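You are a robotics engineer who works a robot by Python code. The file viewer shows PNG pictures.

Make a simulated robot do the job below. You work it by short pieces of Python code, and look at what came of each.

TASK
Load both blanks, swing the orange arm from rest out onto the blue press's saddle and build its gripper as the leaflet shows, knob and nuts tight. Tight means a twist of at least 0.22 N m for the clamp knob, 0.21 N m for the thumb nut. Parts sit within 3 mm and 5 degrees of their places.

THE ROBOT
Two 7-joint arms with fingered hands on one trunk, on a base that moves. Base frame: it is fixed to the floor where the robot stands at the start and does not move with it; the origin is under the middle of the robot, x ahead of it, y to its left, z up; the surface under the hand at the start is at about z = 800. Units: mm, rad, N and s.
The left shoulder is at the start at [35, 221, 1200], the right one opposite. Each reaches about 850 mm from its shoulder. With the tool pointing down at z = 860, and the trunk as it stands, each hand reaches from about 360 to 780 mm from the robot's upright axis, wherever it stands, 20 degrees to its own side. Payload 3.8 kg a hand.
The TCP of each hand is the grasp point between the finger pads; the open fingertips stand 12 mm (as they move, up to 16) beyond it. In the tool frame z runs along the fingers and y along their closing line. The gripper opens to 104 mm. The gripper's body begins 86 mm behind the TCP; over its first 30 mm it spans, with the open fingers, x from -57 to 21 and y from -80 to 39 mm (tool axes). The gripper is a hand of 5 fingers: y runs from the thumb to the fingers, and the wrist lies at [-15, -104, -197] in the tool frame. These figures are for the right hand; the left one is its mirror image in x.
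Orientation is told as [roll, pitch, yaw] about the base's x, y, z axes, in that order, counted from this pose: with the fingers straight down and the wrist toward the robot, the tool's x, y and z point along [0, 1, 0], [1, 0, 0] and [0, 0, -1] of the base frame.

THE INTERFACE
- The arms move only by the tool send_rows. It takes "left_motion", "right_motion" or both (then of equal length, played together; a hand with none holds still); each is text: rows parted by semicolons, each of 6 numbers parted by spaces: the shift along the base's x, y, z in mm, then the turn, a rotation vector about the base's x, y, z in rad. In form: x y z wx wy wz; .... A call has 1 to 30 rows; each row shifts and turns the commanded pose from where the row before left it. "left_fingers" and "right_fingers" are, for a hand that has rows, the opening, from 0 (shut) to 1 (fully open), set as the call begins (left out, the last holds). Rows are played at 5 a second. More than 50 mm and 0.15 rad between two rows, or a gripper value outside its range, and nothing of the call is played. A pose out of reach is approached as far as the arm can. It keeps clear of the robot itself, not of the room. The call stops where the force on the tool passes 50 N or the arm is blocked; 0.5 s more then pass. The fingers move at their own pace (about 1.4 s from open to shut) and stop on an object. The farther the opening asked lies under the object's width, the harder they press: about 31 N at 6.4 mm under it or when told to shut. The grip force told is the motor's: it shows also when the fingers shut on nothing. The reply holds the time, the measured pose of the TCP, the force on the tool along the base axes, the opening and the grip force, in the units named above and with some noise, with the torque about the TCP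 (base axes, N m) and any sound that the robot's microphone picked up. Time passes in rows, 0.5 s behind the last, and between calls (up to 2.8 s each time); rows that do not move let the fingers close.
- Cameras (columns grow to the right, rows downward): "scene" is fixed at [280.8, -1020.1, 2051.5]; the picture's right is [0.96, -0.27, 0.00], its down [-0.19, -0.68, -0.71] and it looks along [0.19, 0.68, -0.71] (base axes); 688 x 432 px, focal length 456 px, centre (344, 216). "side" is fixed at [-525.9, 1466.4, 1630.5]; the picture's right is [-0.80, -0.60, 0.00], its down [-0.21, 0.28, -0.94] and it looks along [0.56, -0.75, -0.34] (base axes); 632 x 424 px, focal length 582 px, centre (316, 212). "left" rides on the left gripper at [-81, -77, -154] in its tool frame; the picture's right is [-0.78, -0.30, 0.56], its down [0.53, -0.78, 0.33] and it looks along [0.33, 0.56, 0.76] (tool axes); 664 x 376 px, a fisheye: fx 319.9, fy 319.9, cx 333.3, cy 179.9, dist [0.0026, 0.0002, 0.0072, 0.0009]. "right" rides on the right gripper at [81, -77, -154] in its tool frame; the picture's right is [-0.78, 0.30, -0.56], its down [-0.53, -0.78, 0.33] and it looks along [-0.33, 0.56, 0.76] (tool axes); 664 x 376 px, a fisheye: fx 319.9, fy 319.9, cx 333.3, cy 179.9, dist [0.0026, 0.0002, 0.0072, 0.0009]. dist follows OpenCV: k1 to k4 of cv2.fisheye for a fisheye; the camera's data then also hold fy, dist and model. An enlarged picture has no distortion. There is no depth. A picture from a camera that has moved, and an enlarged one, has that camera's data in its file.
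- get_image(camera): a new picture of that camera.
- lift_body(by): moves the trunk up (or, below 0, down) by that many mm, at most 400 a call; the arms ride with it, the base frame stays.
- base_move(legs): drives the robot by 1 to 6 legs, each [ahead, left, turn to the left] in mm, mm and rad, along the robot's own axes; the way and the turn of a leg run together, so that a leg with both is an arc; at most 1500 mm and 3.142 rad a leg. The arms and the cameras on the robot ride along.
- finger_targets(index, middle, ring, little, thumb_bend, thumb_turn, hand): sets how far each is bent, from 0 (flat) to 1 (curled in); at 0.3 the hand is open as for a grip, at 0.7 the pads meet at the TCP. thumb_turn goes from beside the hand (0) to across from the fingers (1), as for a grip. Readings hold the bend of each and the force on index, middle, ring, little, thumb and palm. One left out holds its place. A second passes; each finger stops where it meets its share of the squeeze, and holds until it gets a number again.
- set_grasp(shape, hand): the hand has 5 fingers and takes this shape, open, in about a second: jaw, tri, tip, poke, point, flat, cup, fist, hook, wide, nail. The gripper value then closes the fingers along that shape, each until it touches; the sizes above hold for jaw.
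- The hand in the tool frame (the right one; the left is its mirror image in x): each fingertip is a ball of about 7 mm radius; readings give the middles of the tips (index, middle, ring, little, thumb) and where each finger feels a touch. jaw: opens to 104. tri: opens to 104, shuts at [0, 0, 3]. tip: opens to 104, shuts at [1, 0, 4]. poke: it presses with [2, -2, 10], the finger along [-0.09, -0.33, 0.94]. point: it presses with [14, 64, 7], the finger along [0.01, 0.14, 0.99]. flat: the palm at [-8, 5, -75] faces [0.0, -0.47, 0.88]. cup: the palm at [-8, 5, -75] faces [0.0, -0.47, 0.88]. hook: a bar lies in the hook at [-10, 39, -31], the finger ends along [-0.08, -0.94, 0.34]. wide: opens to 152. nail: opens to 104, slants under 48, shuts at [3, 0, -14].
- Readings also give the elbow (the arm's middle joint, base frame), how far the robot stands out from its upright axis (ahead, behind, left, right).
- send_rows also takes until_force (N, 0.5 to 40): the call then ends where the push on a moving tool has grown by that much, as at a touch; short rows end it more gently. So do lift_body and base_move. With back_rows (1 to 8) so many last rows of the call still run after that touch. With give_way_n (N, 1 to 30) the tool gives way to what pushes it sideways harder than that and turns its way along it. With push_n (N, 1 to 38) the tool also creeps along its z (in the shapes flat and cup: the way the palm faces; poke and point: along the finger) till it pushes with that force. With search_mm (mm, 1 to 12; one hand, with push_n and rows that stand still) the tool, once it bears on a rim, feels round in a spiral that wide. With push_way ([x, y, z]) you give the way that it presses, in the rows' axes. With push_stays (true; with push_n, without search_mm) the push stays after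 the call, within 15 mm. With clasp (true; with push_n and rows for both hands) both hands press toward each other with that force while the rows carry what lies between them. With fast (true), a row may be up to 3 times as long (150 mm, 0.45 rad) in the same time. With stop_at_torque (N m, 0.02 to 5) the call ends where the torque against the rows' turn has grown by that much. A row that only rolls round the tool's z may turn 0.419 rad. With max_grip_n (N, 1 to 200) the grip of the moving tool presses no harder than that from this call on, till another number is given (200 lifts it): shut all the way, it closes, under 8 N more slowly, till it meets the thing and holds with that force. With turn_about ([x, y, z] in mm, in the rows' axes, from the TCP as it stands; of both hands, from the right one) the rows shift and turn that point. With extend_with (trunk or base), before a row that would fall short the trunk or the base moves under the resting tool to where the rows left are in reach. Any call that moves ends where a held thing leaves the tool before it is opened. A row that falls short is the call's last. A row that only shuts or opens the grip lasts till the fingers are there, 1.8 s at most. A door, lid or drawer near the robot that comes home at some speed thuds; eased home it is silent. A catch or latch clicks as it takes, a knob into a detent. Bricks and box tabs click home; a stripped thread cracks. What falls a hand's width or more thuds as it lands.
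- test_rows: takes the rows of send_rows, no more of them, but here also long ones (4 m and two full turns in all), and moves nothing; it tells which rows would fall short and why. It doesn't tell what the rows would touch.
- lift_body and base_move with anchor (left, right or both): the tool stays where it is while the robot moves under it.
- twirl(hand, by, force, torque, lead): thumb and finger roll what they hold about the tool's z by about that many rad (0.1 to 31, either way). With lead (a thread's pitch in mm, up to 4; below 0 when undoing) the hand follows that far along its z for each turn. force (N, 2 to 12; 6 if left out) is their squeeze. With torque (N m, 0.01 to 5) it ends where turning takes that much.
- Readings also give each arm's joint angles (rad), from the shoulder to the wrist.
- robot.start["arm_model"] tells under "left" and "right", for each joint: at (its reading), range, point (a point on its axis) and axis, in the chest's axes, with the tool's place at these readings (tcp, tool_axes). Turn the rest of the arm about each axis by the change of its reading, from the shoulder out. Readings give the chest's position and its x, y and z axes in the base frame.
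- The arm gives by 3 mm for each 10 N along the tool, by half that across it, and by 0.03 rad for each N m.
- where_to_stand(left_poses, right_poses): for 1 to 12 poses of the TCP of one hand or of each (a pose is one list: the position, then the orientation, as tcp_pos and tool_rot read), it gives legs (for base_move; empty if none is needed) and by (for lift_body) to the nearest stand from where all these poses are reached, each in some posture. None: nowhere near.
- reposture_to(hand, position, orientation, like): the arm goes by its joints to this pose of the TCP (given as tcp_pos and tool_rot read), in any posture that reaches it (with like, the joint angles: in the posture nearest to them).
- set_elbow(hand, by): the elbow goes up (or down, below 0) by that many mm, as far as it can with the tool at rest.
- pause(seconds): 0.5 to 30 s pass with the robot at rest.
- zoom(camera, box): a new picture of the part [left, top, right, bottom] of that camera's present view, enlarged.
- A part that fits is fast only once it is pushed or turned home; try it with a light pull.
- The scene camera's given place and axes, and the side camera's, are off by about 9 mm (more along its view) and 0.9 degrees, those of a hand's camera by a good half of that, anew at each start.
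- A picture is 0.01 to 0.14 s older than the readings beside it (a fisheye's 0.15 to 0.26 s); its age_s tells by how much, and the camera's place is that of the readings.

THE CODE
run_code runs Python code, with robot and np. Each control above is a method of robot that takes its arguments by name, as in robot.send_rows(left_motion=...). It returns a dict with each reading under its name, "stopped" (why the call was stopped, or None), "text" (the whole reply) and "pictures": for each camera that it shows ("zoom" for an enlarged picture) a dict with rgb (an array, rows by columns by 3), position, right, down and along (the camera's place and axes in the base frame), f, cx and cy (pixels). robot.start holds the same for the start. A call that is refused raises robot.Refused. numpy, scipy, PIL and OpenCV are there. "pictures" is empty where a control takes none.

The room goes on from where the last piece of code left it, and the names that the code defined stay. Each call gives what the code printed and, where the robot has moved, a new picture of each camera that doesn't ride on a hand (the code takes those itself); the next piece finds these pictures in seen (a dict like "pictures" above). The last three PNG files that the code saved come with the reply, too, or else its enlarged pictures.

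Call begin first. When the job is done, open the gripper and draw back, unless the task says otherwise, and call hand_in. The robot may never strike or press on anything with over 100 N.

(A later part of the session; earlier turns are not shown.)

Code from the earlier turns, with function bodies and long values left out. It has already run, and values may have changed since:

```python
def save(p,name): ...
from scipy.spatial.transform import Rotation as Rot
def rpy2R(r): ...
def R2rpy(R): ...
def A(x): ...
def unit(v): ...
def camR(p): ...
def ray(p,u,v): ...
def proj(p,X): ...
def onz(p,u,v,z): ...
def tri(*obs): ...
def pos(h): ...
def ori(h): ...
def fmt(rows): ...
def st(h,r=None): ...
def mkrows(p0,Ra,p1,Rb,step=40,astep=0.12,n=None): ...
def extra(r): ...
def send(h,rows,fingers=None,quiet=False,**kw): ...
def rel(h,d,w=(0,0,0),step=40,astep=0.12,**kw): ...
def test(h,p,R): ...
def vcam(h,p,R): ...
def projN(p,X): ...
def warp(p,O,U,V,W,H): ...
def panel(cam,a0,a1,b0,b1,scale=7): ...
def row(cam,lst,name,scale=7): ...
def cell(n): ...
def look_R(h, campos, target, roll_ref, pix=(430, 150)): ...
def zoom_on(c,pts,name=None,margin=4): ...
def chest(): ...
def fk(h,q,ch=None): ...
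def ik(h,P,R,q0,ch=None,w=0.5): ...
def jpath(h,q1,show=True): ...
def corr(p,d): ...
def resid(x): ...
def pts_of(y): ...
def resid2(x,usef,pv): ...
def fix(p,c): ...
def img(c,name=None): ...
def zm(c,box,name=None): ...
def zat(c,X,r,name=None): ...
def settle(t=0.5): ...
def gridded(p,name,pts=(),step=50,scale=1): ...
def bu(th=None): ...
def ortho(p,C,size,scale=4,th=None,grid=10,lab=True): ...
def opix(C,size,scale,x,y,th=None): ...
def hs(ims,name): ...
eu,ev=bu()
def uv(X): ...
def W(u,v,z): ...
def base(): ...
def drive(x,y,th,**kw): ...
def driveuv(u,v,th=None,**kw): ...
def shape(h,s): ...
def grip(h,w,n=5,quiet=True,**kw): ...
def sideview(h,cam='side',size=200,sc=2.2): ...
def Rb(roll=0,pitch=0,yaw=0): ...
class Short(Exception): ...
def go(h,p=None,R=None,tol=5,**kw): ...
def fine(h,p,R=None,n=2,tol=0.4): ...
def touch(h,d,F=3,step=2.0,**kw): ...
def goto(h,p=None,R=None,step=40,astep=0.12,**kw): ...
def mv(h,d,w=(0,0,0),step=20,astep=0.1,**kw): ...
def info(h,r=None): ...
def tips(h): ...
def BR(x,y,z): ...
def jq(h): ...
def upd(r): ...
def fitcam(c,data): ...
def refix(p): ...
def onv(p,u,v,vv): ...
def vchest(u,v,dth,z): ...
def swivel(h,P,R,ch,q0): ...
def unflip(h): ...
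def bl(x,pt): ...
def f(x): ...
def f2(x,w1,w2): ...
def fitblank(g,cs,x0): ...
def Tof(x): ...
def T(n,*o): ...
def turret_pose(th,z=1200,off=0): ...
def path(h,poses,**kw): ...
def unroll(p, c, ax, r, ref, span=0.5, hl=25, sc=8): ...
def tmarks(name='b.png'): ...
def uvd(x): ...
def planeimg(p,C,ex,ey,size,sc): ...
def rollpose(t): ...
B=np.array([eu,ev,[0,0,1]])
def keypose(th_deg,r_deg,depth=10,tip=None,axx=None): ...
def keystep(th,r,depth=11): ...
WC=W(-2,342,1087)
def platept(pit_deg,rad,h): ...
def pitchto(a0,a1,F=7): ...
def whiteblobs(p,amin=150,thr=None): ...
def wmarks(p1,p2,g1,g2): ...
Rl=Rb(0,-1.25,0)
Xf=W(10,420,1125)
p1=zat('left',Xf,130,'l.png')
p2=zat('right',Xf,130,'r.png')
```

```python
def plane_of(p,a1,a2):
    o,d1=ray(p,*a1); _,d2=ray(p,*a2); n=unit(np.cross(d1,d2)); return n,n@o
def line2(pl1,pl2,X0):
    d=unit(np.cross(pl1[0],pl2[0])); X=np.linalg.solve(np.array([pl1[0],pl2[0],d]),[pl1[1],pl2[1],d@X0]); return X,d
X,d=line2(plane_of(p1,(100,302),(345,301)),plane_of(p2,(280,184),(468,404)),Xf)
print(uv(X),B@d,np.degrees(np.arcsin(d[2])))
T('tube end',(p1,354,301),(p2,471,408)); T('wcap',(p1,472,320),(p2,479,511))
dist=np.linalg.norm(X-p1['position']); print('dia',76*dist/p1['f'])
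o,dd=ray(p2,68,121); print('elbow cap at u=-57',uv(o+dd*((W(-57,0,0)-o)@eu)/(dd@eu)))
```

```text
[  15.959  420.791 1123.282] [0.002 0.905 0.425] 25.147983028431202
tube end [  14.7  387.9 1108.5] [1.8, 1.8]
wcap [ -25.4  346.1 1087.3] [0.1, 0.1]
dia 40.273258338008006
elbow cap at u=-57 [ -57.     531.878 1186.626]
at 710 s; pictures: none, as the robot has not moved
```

```python
EL=W(0,540,1180.5); L2=np.linalg.norm((W(0,345,1086.5)-EL)); phi0=np.degrees(np.arctan2(1086.5-1180.5,195)); print(L2,phi0)
ez=np.array([0,0,1.])
def elpose(phi,u=2,gap=0):
    p=np.radians(phi); f=-ev*np.cos(p)+ez*np.sin(p); y=ev*np.sin(p)+ez*np.cos(p)
    R=np.array([np.cross(y,eu),y,eu]).T
    return EL+L2*f+(13.5-gap)*y+u*eu,R
go('right',W(-140,120,1220),Rb(0.3,-0.3,0.3),step=20)
grip('left',75,n=4); tips('left')
P_,R_=elpose(phi0,-70,10); print(test('left',P_,R_)); go('left',P_,R_,step=15)
P_,R_=elpose(28); print(test('left',P_,R_))
P_,R_=elpose(phi0,2,10); touch('left',P_-pos('left'),F=3,step=4)
p1=img('left','l.png'); p2=zat('right',WC,110,'r.png'); jq('left')
```

```text
216.47401691658052 -25.736450979252034
right uv [-138.3  119.4 1220.7] err [ 1.8 -0.4  0.7] rpy [ 0.299 -0.304  0.439] F [ 1.1  0.2 -0.7] w 0.0  
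  tips [[-6.2, 44.7, 3.5], [11.0, 44.3, 3.9], [27.7, 44.4, 0.0], [41.6, 43.2, -13.4], [-0.6, -45.7, 2.5]] touch None
every row is in reach
left fingertips at the last pose, as now bent (base frame): [[495.0, 91.0, 1127.0], [492.0, 106.0, 1135.0], [486.0, 119.0, 1142.0], [472.0, 131.0, 1147.0], [487.0, 134.0, 1049.0]]
left uv [ -70.   342.5 1090.3] err [ 0.1 -1.   0.6] rpy [ 1.58  -1.12  -1.444] F [ 0.6 -0.5 -0.5] w 75.1  
every row is in reach
left fingertips at the last pose, as now bent (base frame): [[559.0, 153.0, 1336.0], [557.0, 168.0, 1328.0], [551.0, 182.0, 1321.0], [536.0, 193.0, 1312.0], [563.0, 117.0, 1253.0]]
left touch uv [   1.5  343.9 1089.9] F [ 0.1 -0.7 -0.3] M [-0.01  0.   -0.01] ff [0.1, 0.1, 0.1, 0.0, 0.0, 0.0] None 
   left q [0.099, 0.148, -0.283, 1.34, 0.077, 0.756, -0.433] elbow uv [-504.  472. 1088.] chest [-601.  217. 1372.]
at 720 s; pictures: scene, side, l.png, r.png
```

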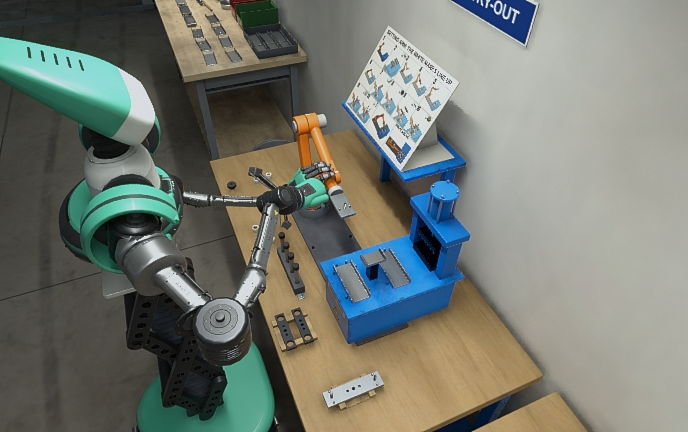

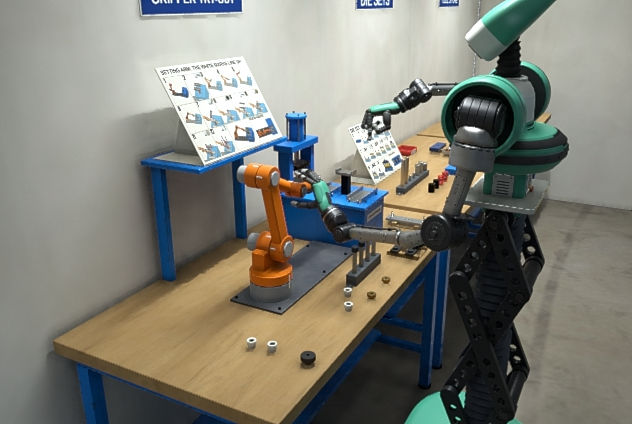

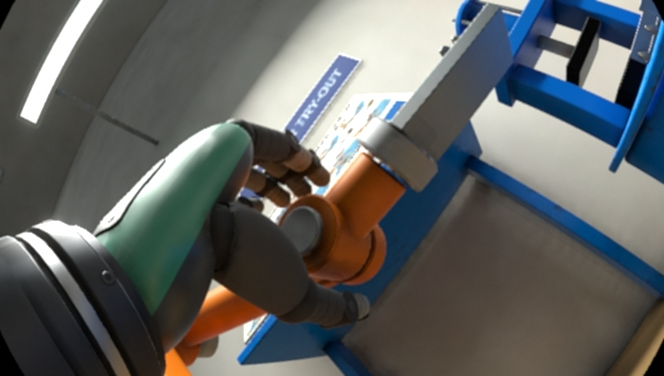

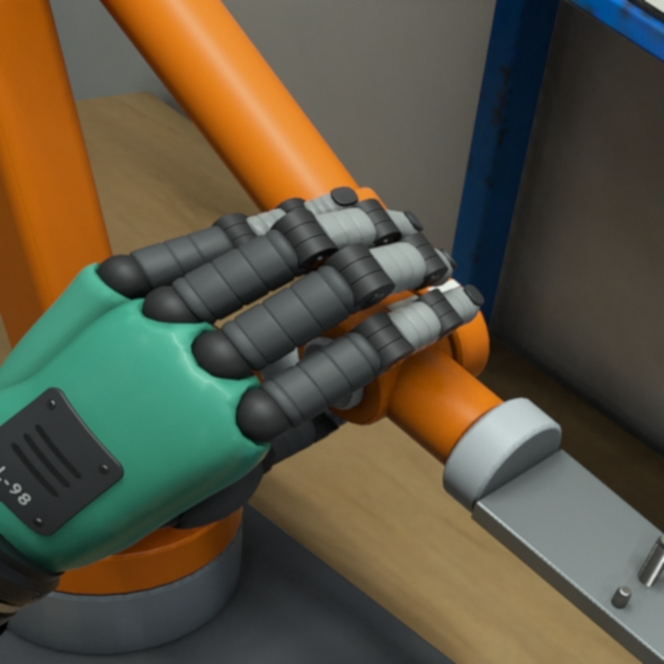

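```python
def elswing(a0,a1,F=30):
    n=max(2,int(abs(a1-a0)/1.0))
    r=path('left',[elpose(x) for x in np.linspace(a0,a1,n+1)[1:]],until_force=F); tips('left'); return r
elswing(phi0-2.6,phi0+8)
p1=img('left','l.png'); p2=zat('right',WC+20*ez,110,'r.png')
```

```text
left uv [   2.5  335.2 1116.6] rpy [ 1.524 -1.254 -1.382] F [ -3.8   8.1 -18.9] M [ 0.15 -0.19 -0.13] w 75.7 g 0.1 ff [0.0, 0.0, 0.0, 0.1, 20.6, 0.0] 
  tips [[-6.2, 44.7, 3.5], [11.0, 44.3, 3.9], [27.7, 44.4, 0.0], [41.6, 43.2, -13.4], [0.9, -48.9, 1.6]] touch [None, None, None, None, [0.7, -45.5, -24.0]]
at 722 s; pictures: scene, side, l.png, r.png
```

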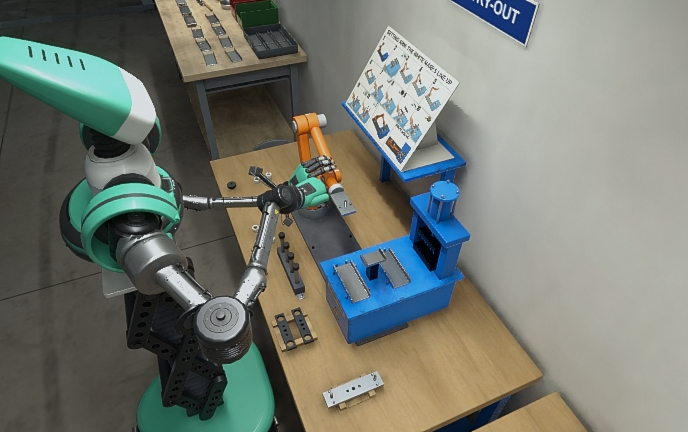

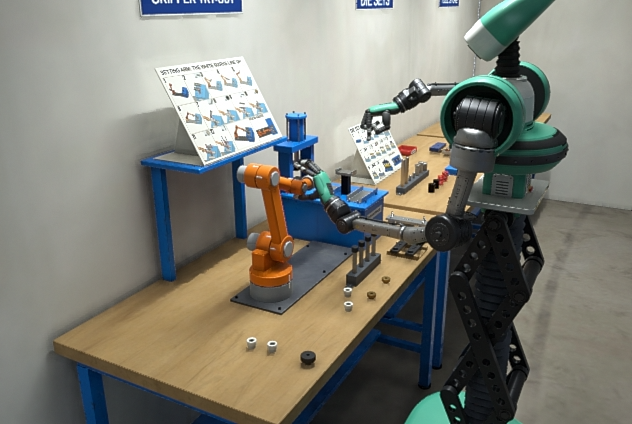

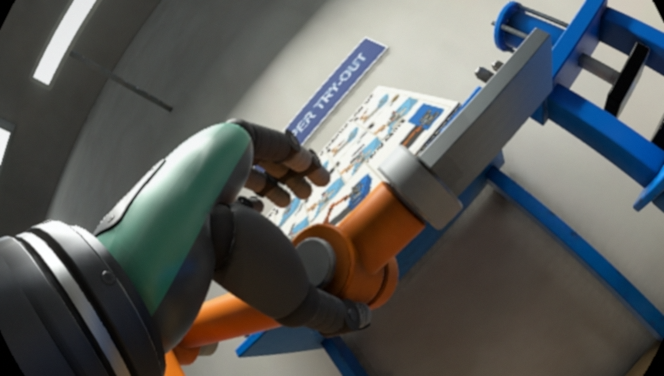

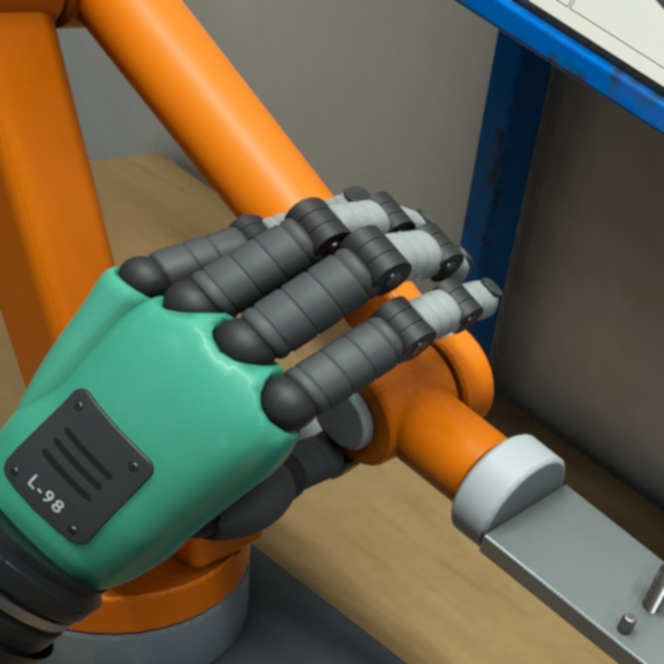

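```python
elswing(phi0+8,0,F=14); 
elswing(0,22,F=14)
p1=img('left','l.png'); p2=zat('right',W(0,450,1230),170,'r.png'); ps=zat('side',EL,60,'s.png')
```

```text
left uv [   3.9  320.8 1191.9] rpy [ 0.383 -1.56  -0.241] F [ -4.1   5.2 -20.8] M [ 0.21  0.02 -0.05] w 75.1 g 0.1 ff [0.0, 0.0, 0.1, 0.1, 19.5, 0.0] 
  tips [[-6.2, 44.7, 3.5], [11.0, 44.3, 3.9], [27.7, 44.4, 0.0], [42.0, 45.5, -13.1], [0.4, -46.2, 2.8]] touch [None, None, None, None, [-0.3, -40.9, 3.4]]
left uv [   0.2  334.  1287.9] rpy [-1.629 -1.175  1.767] F [  2.6  -7.8 -10.1] M [-0.06 -0.09  0.05] w 68.0 g 0.1 ff [0.0, 0.1, 0.1, 0.0, 12.8, 0.1] 
  tips [[-6.2, 44.7, 3.5], [11.0, 44.3, 3.9], [27.7, 44.4, 0.0], [42.0, 45.5, -13.1], [-8.9, -37.4, 3.2]] touch [None, None, None, None, [-6.0, -33.9, 1.1]]
at 732 s; pictures: scene, side, l.png, r.png, s.png
```

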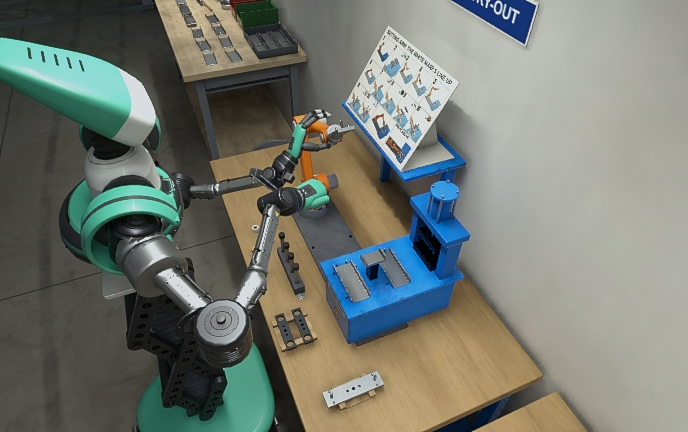

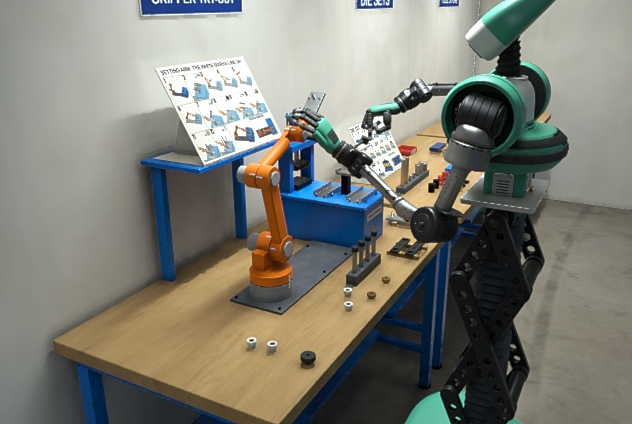

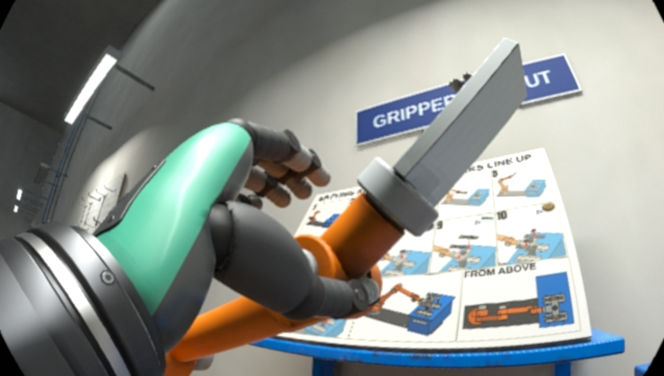

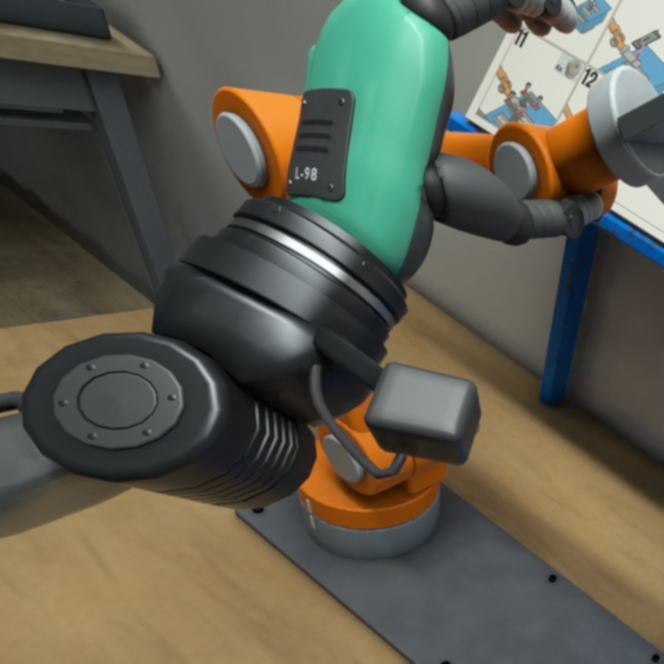

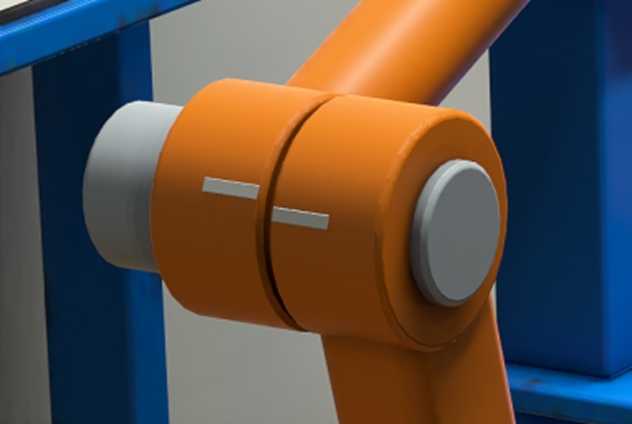

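```python
def onu(p,px,py,u):
    o,dd=ray(p,px,py); return o+dd*((W(u,0,0)-o)@eu)/(dd@eu)
Xw=onu(p2,511,171,-25.4); Xe=onu(p2,236,150,-54); print(uv(Xw),uv(Xe))
d_=Xw-EL; print(np.hypot(d_@ev,d_[2]),np.degrees(np.arctan2(d_[2],-d_@ev)))
print(uv(onu(ps,458,233,-54)))
```

```text
[ -25.4    340.426 1260.994] [ -54.     534.537 1186.067]
215.1950077253819 21.9657207019881
[ -54.     550.085 1184.229]
at 732 s; pictures: none, as the robot has not moved
```

```python
P_,R_=elpose(22,2,14); go('left',P_,R_,step=5); grip('left',80,n=3); grip('left',75,n=3); tips('left')
elswing(18.5,28,F=28)
ps=zat('side',EL,60,'s.png')
```

```text
left uv [   2.5  337.9 1262.4] err [ 0.6 -1.2  1.3] rpy [-1.563 -1.192  1.699] F [0.6 0.5 0.6] w 71.7  
  tips [[-5.7, 43.8, 3.7], [10.7, 45.4, 3.7], [27.0, 44.9, 0.4], [43.2, 46.9, -14.5], [-0.4, -44.9, 2.5]] touch None
left uv [   3.1  352.8 1284. ] rpy [-1.572 -1.09   1.71 ] F [ -2.2  -8.2 -18.8] M [ 0.23 -0.31  0.04] w 78.0 g 0.1 ff [0.0, 0.0, 0.0, 0.0, 20.2, 0.0] 
  tips [[-5.7, 43.8, 3.7], [10.7, 45.4, 3.7], [27.0, 44.9, 0.4], [43.2, 46.9, -14.5], [1.0, -52.5, 2.5]] touch [None, None, None, None, [-0.2, -47.0, -24.6]]
at 739 s; pictures: scene, side, s.png
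```

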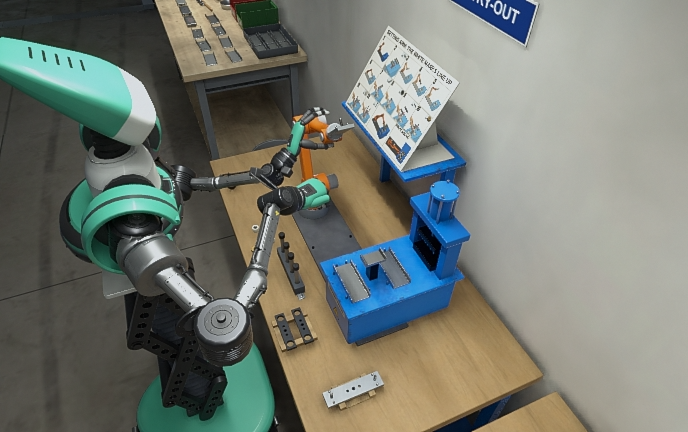

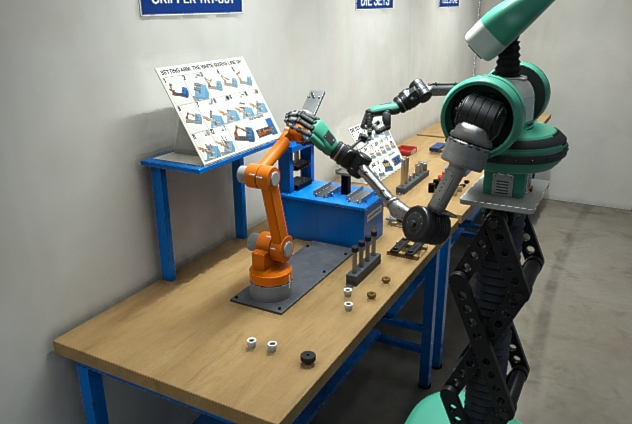

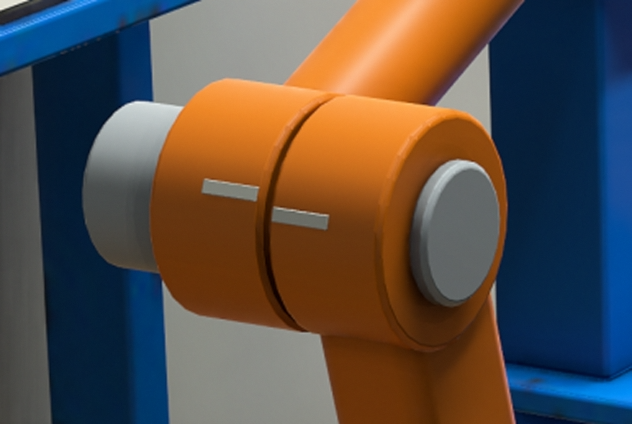

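```python
def elrel(da,F=8,a0=28):
    n=max(2,int(abs(da)/0.7)); ps_=[elpose(x) for x in np.linspace(a0,a0+da,n+1)]
    rows=[np.r_[ps_[i+1][0]-ps_[i][0],Rot.from_matrix(ps_[i+1][1]@ps_[i][1].T).as_rotvec()] for i in range(n)]
    r=send('left',rows,quiet=True,until_force=F); info('left',r); tips('left'); return r
elrel(6)
ps=zat('side',EL,60,'s.png'); p1=img('left','l.png')
```

```text
left uv [   1.9  362.7 1303.5] rpy [-1.554 -0.982  1.692] F [ -1.6  -8.8 -18.2] M [ 0.13  0.03 -0.04] w 75.0 g 0.1 ff [0.1, 0.0, 0.0, 0.1, 20.0, 0.0] 
  tips [[-5.7, 43.8, 3.7], [10.7, 45.4, 3.7], [27.0, 44.9, 0.4], [43.2, 46.9, -14.5], [0.3, -46.8, 2.8]] touch [None, None, None, None, [1.6, -42.2, 2.3]]
at 741 s; pictures: scene, side, s.png, l.png
```

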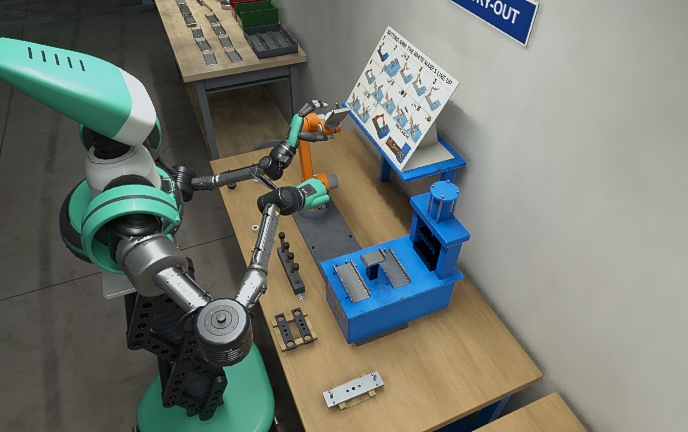

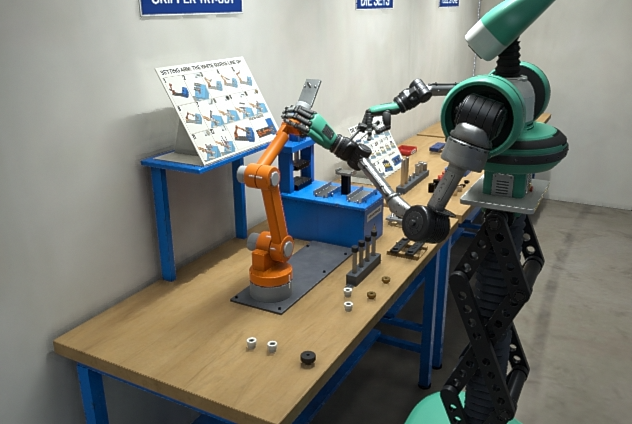

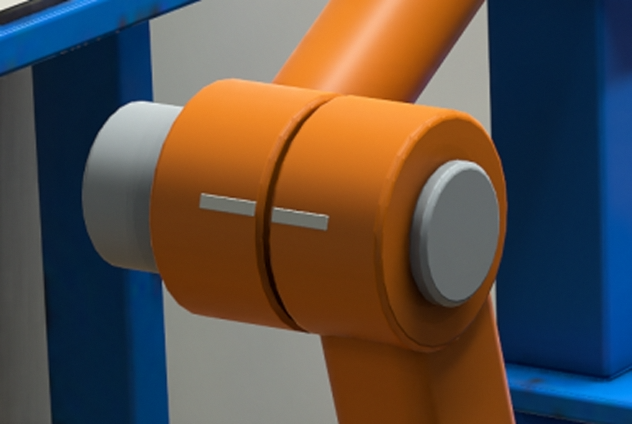

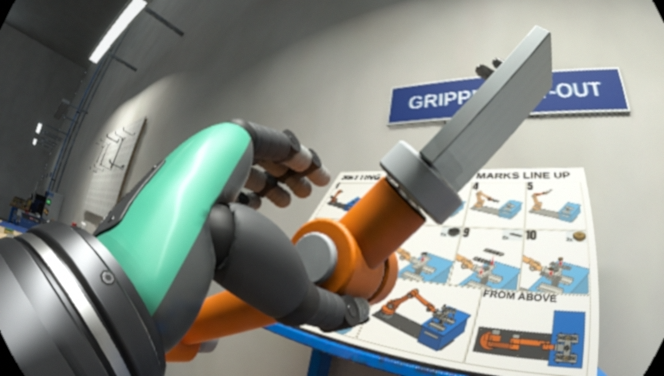

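```python
elrel(2.5,F=6,a0=34); settle(0.5); info('left')
ps=zat('side',W(0,572,1195),36,'s.png'); print(whiteblobs(ps,thr=130))
```

```text
left uv [   2.   367.2 1307.6] rpy [-1.557 -0.946  1.69 ] F [ -2.8 -11.1 -22.4] M [ 0.23 -0.16  0.01] w 76.0 g 0.0 ff [0.0, 0.0, 0.0, 0.1, 25.1, 0.0] 
  tips [[-5.7, 43.8, 3.7], [10.7, 45.4, 3.7], [27.0, 44.9, 0.4], [43.2, 46.9, -14.5], [0.5, -47.5, 3.6]] touch [None, None, None, None, [0.8, -42.4, -23.4]]
left uv [   2.   367.6 1307.8] rpy [-1.56  -0.947  1.695] F [ -2.8 -11.6 -22.8] M [ 0.21 -0.13  0.03] w 75.2 g 0.1 ff [0.1, 0.0, 0.1, 0.0, 25.1, 0.1] 
[(array([187. ,  70.1]), np.int32(18812)), (array([613.4,  46.6]), np.int32(2365)), (array([616.3, 209. ]), np.int32(1310)), (array([199.3, 401.8]), np.int32(231))]
at 742 s; pictures: scene, side, s.png
```

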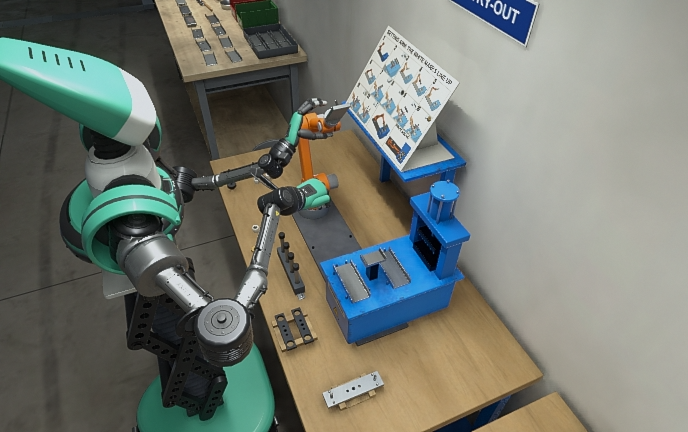

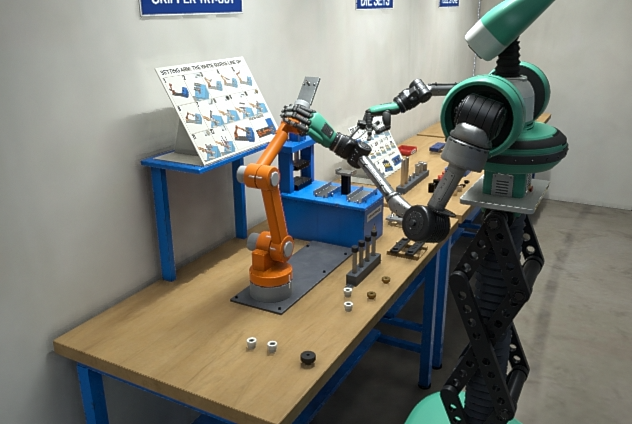

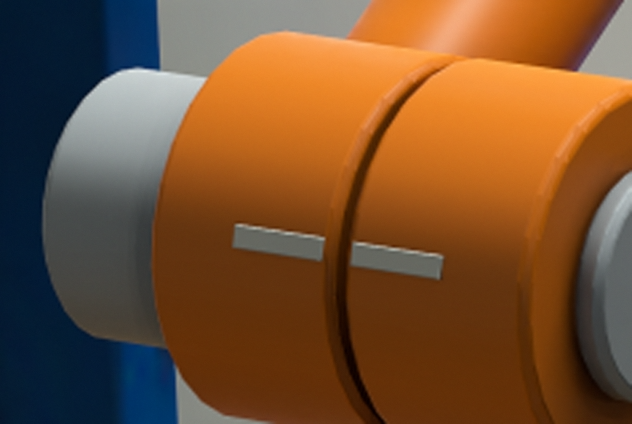

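```python
P_,R_=elpose(31,2,11); go('left',P_,R_,step=6); tips('left')
P_,R_=elpose(31,-110,11); go('left',P_,R_,step=15)
go('right',W(-150,-10,1150),Rb(0.2,-0.35,0.2),step=20)
SH=W(0,480,952); L1=np.linalg.norm(EL-SH); psi0=np.degrees(np.arctan2(1180.5-952,-60)); print(L1,psi0)
def shpose(psi,u=-22,gap=0,half=52):
    p=np.radians(psi); g=-ev*np.cos(p)+ez*np.sin(p); y=ev*np.sin(p)+ez*np.cos(p); x=np.cross(y,eu)
    return SH+L1*g+(36-half+gap)*y-3*x+u*eu,np.array([x,y,eu]).T
for ps_ in (psi0,psi0-25,psi0-53): print(test('left',*shpose(ps_))[:80])
grip('left',104,n=5)
P_,R_=shpose(psi0,-120,14); go('left',P_,R_,step=20); jq('left'); tips('left')
p1=img('left','l.png'); p2=img('right','r.png')
```

```text
left uv [   0.7  358.  1298.1] err [-1.6  2.1  4. ] rpy [-1.577 -1.029  1.72 ] F [ 0.3  0.9 -0.2] w 72.0  
  tips [[-5.7, 43.8, 3.7], [10.7, 45.4, 3.7], [27.0, 44.9, 0.4], [43.2, 46.9, -14.5], [0.0, -43.3, 3.6]] touch None
left uv [-108.5  356.3 1293.9] err [ 1.4  0.8 -0.2] rpy [-1.575 -1.031  1.718] F [0.2 0.4 0.8] w 72.8  
right uv [-152.   -10.1 1147. ] err [-2.  -0.4 -3. ] rpy [ 0.2   -0.351  0.344] F [ 0.3 -0.4 -0.3] w 0.0  
236.24616399002122 104.71270224508197
every row is in reach
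left fingertips at the last pose, as now bent (base frame)
every row is in reach
left fingertips at the last pose, as now bent (base frame)
every row is in reach
left fingertips at the last pose, as now bent (base frame)
left uv [-121.2  538.4 1183.4] err [-1.1 -0.6 -0.5] rpy [-1.573  0.257  1.708] F [-0.1  0.1 -0.3] w 103.9  
   left q [-0.325, 0.237, -0.087, 2.328, 2.257, 1.014, -0.384] elbow uv [-623.  502. 1093.] chest [-602.  217. 1373.]
  tips [[-5.7, 59.8, 3.0], [11.1, 59.3, 4.4], [27.1, 59.7, -0.1], [42.6, 57.2, -18.9], [-0.5, -59.9, 1.8]] touch None
at 754 s; pictures: scene, side, l.png, r.png
```

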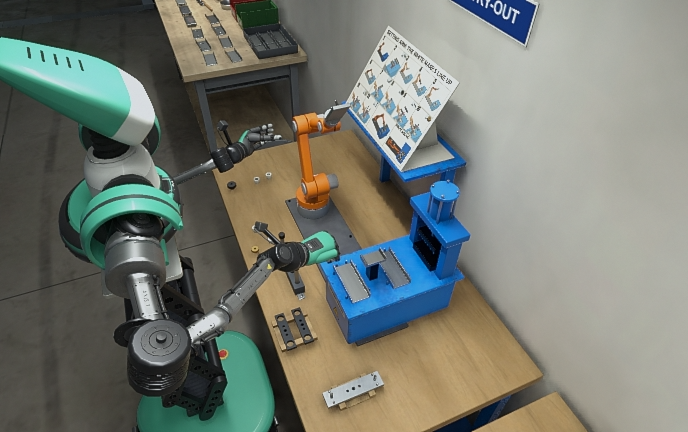

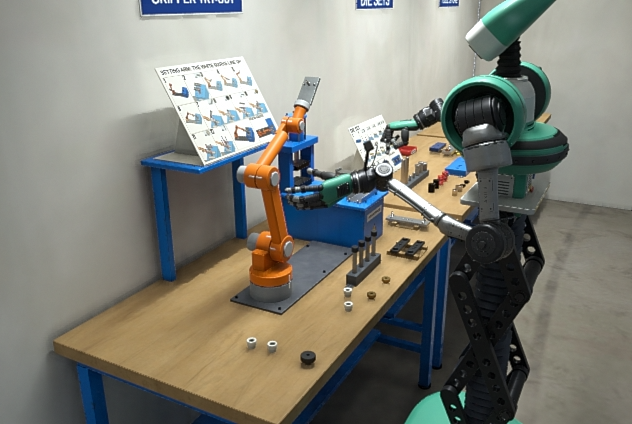

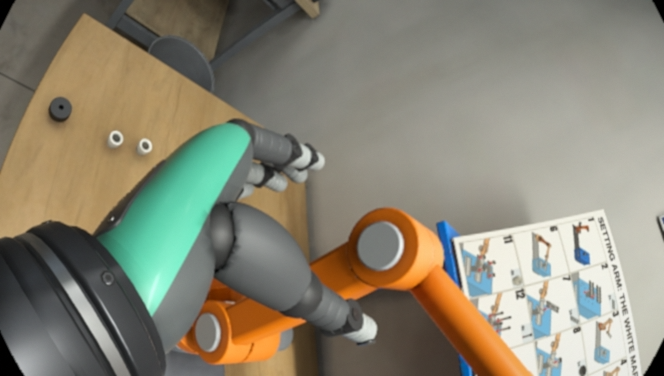

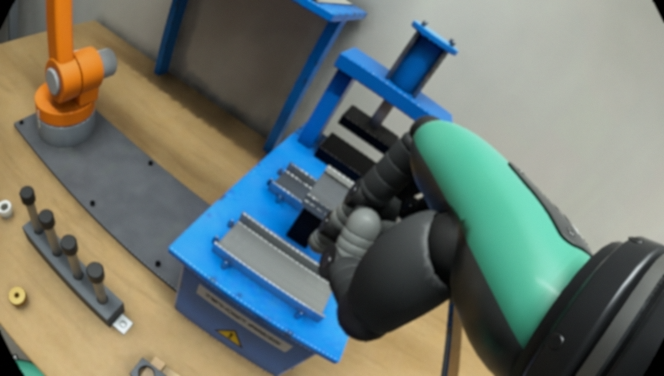

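```python
pa=zat('left',W(-54,540,1181),45); pb=zat('left',W(-54,480,952),45); pc=zat('right',W(-54,480,952),45)
hs([pa['rgb'],pb['rgb'],pc['rgb']],'a.png')
```

```text
at 754 s; pictures: a.png
```

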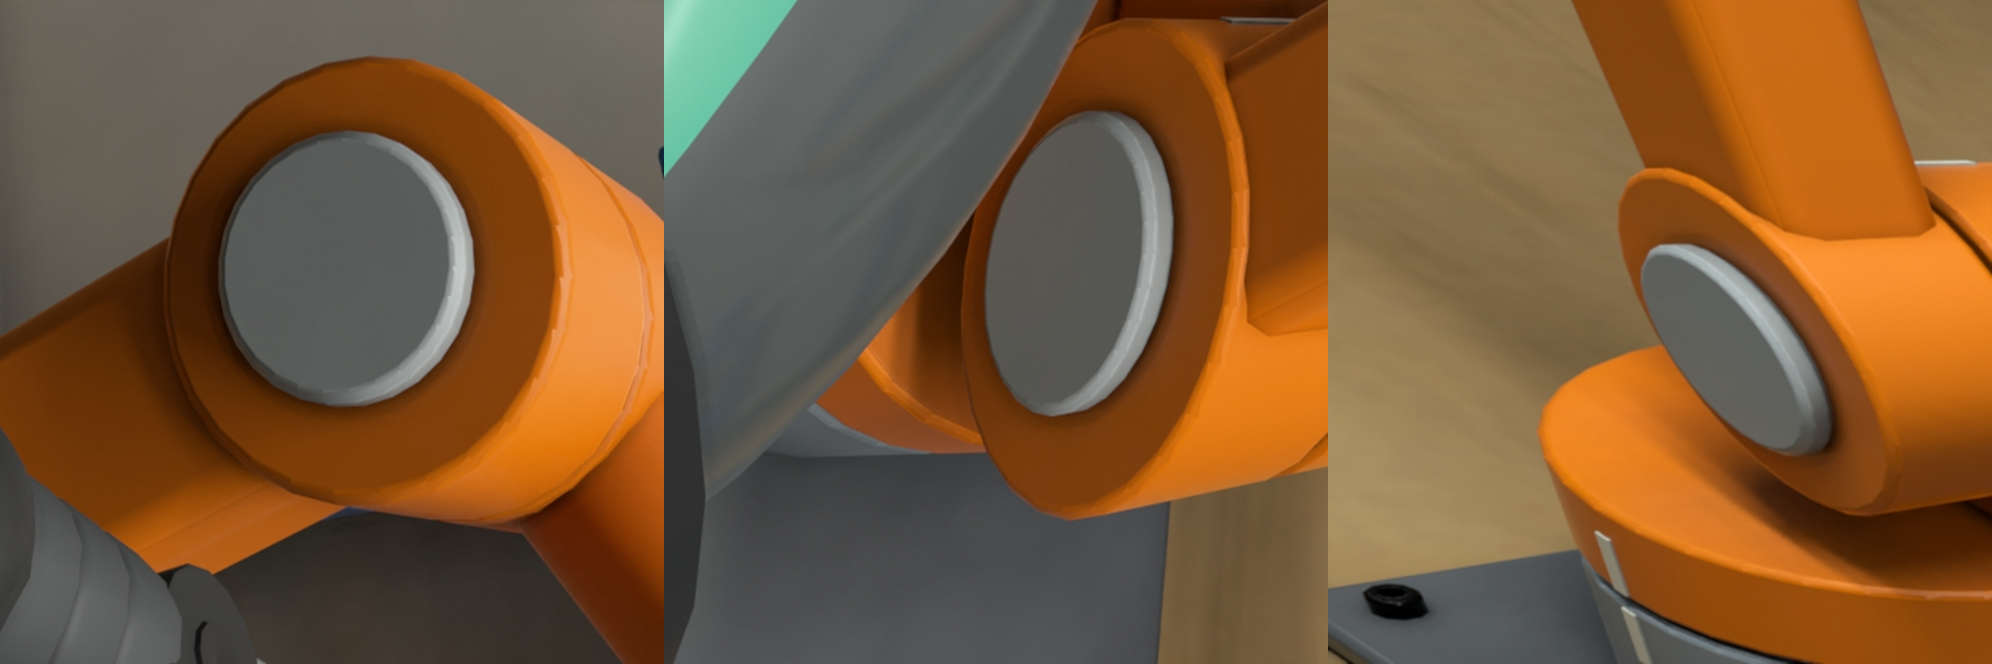

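```python
Xs=T('shcap',(pb,1065-664,263),(pc,1722-1328,353)); us=uv(Xs)[0]
Xe=onu(pa,336,265,us); print(uv(Xe))
SH=W(0,*uv(Xs)[1:]); EL2=W(0,*uv(Xe)[1:]); L1=np.linalg.norm(EL2-SH); d_=EL2-SH; psi0=np.degrees(np.arctan2(d_[2],-d_@ev)); print(L1,psi0)
P_,R_=shpose(psi0,-100,14); go('left',P_,R_,step=10)
P_,R_=shpose(psi0,-26,14); touch('left',P_-pos('left'),F=3,step=4)
p1=img('left','l.png'); ps=zat('side',EL,110,'s.png')
```

```text
shcap [-47.  484.4 949.1] [0.8, 0.8]
[ -47.012  547.395 1182.257]
241.47843685244348 105.12594189224383
left uv [ -99.6  547.5 1186.6] err [0.2 1.3 0.9] rpy [-1.57   0.263  1.71 ] F [ 0.2 -0.4 -0.3] w 103.9  
left touch uv [ -26.   547.  1185.3] F [1.1 0.8 0.4] M [0.   0.02 0.02] ff [0.1, 0.0, 0.1, 0.1, 0.1, 0.1] None
at 759 s; pictures: scene, side, l.png, s.png
```

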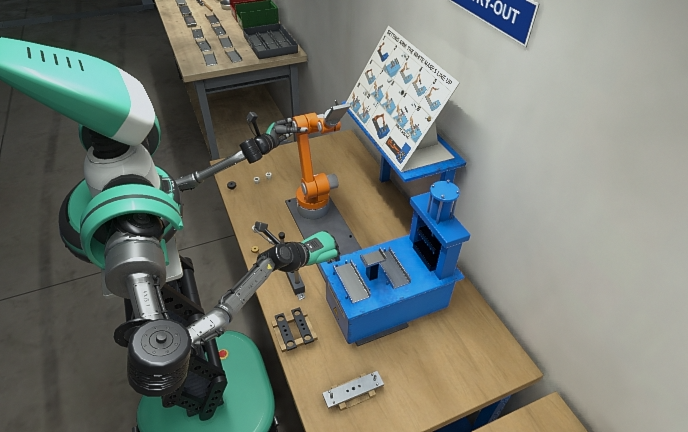

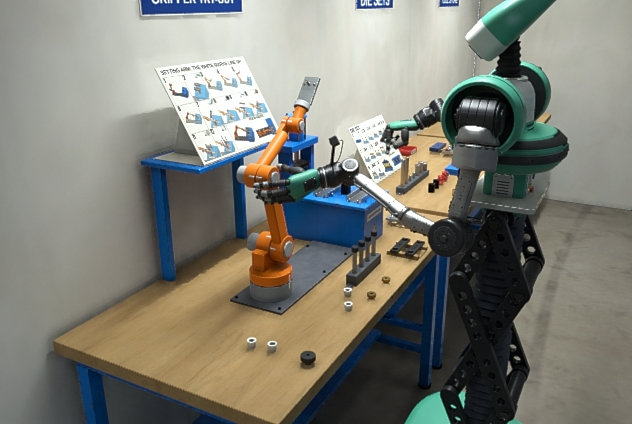

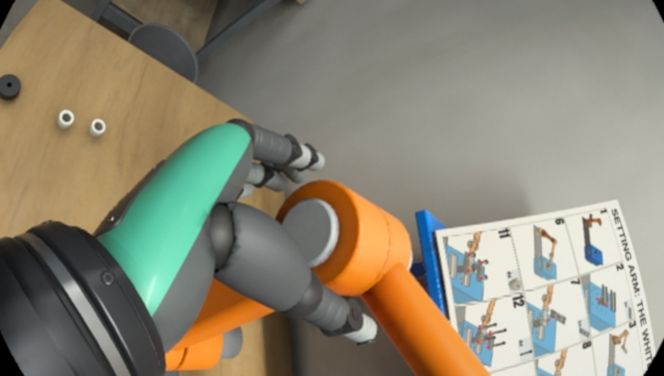

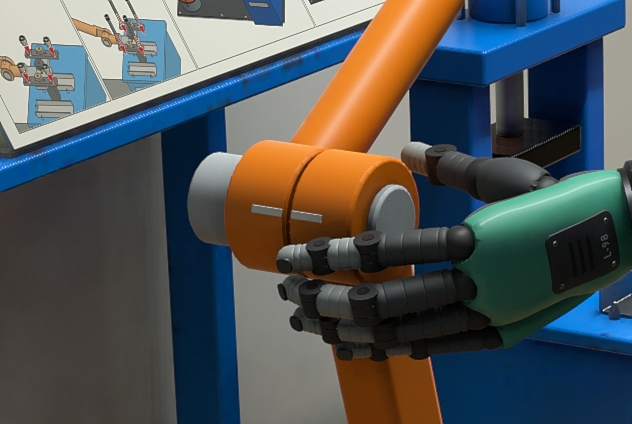

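```python
def shrel(a0,a1,F,step=0.8):
    n=max(2,int(abs(a1-a0)/step)); ps_=[shpose(x,-21) for x in np.linspace(a0,a1,n+1)]
    rows=[np.r_[ps_[i+1][0]-ps_[i][0],Rot.from_matrix(ps_[i+1][1]@ps_[i][1].T).as_rotvec()] for i in range(n)]
    r=send('left',rows,quiet=True,until_force=F); info('left',r); tips('left'); return r
P_,R_=shpose(psi0+2.5,-21); go('left',P_,R_,step=4)
shrel(psi0+2.5,psi0-10,36)
p1=img('left','l.png'); ps=zat('side',W(0,420,1200),250,'s.png')
```

```text
left uv [ -22.   541.3 1187.7] err [-0.7 -2.   0.7] rpy [-1.565  0.311  1.712] F [ 0.  -0.1  0.3] w 103.9  
left uv [ -23.7  499.7 1194.6] rpy [-1.573  0.094  1.716] F [-7.1 15.9 -0.4] M [-0.05 -0.01 -0.11] w 96.2 g 0.1 ff [16.6, 0.3, 0.0, 0.1, 0.0, 0.0] 
  tips [[-6.1, 61.8, 1.1], [11.1, 59.9, 3.8], [27.1, 59.7, -0.1], [42.6, 57.2, -18.9], [-0.5, -59.9, 1.8]] touch [[-6.0, 52.1, -18.9], [10.8, 53.0, 3.9], None, None, None]
at 764 s; pictures: scene, side, l.png, s.png
```

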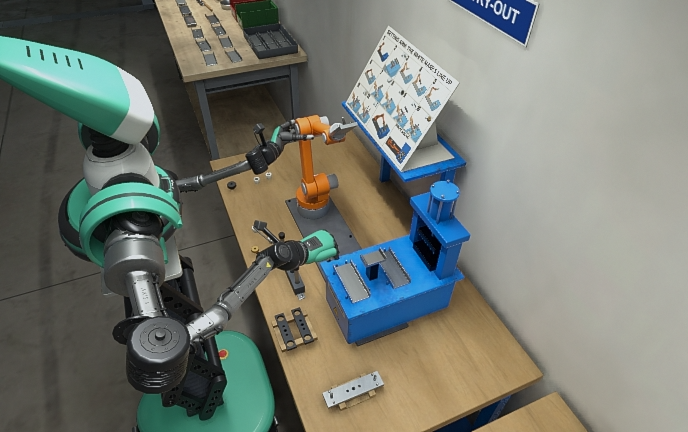

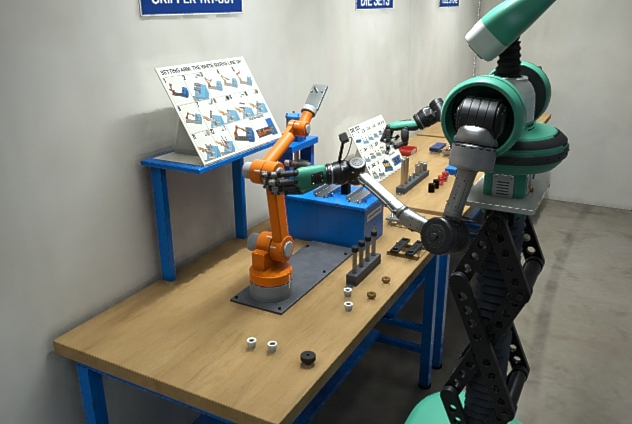

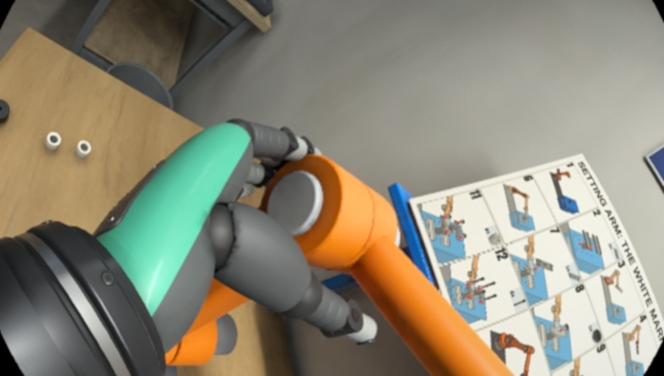

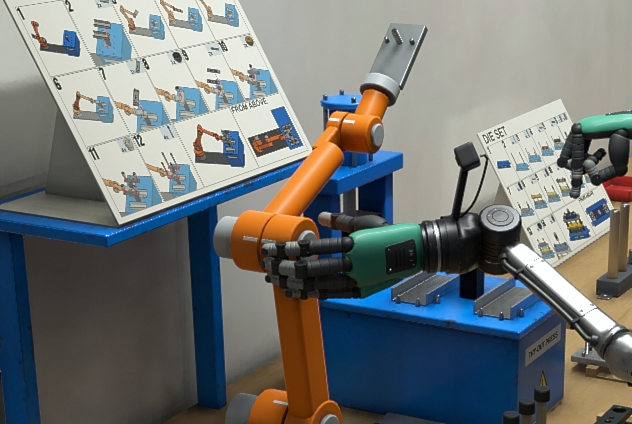

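```python
shrel(psi0-10,psi0-28,12)
shrel(psi0-28,psi0-41,12)
p1=img('left','l.png'); p2=img('right','r.png'); ps=zat('side',W(0,200,1120),250,'s.png')
```

```text
left uv [ -22.9  420.  1187. ] rpy [-1.581 -0.221  1.722] F [-4.7 12.7  4. ] M [-0.04  0.01 -0.08] w 100.0 g 0.0 ff [13.3, 0.0, 0.0, 0.0, 0.0, 0.0] 
  tips [[-6.0, 58.7, 1.8], [11.4, 59.3, 3.1], [27.1, 59.7, -0.1], [42.6, 57.2, -18.9], [-0.5, -59.9, 1.8]] touch [[-5.8, 49.3, -18.2], None, None, None, None]
left uv [ -22.9  367.8 1166.7] rpy [-1.584 -0.45   1.729] F [-5.2  8.1  7.3] M [0.08 0.04 0.03] w 100.0 g 0.1 ff [12.2, 0.0, 0.0, 0.1, 0.0, 0.0] 
  tips [[-6.2, 57.2, 2.7], [11.4, 59.3, 3.1], [27.1, 59.7, -0.1], [42.6, 57.2, -18.9], [-0.5, -59.9, 1.8]] touch [[-4.8, 47.7, -17.5], None, None, None, None]
at 775 s; pictures: scene, side, l.png, r.png, s.png
```

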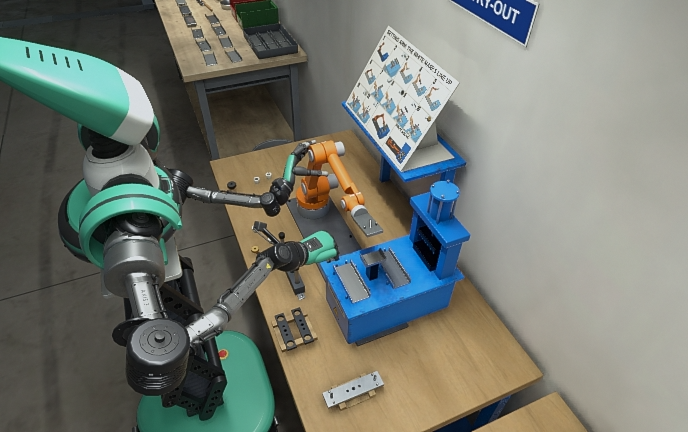

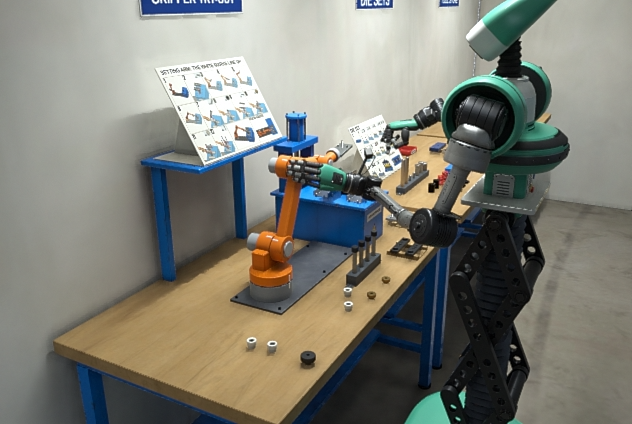

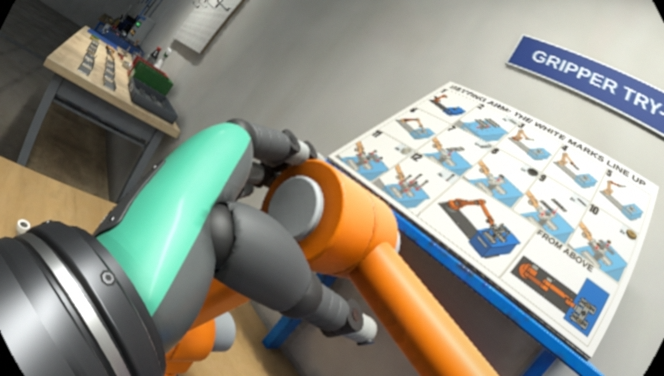

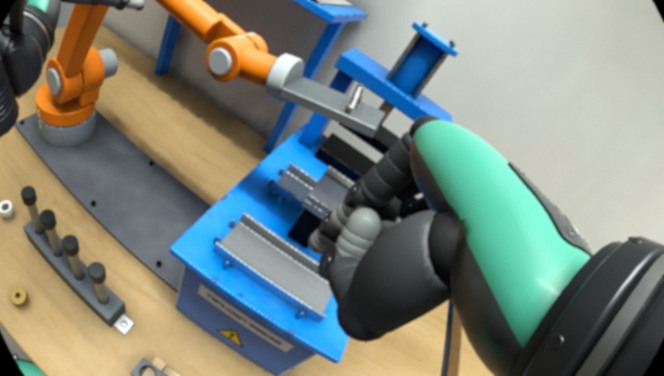

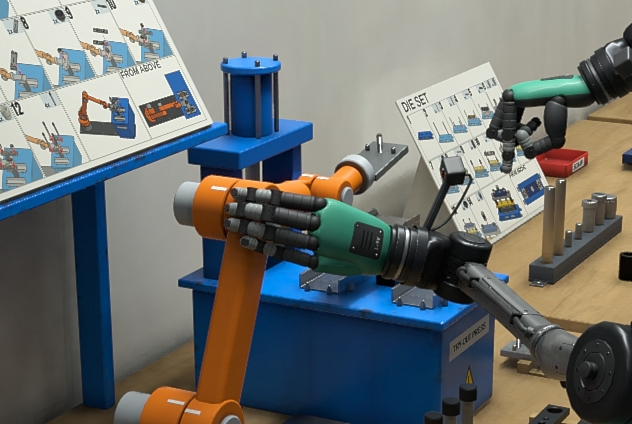

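```python
P_,R_=look_R('right',W(-110,-210,1230),W(0,0,1075),Rb(0.3,-0.2,0.2),pix=(230,170)); print(uv(P_),R2rpy(R_)); print(test('right',P_,R_)[:200])
go('right',P_,R_,step=20); settle(0.5); jq('right')
p2=zat('right',W(0,10,1100),110,'r.png')
```

```text
[ -10.188 -128.181 1090.182] [ 0.69  -0.301  0.548]
every row is in reach
right fingertips at the last pose, as now bent (base frame): [[612.0, -343.0, 1088.0], [624.0, -383.0, 1116.0], [632.0, -399.0, 1111.0], [638.0, -411.0, 1108.0], [616.0, -370.0, 
right uv [  -7.1 -129.  1086.7] err [ 3.2 -0.4 -3.5] rpy [ 0.691 -0.304  0.546] F [ 0.1 -0.1 -0.2] w 0.0  
   right q [0.979, 0.902, -1.051, 0.747, 2.512, -1.155, -0.92] elbow uv [-385. -218. 1275.] chest [-603.  218. 1374.]
at 779 s; pictures: scene, side, r.png
```

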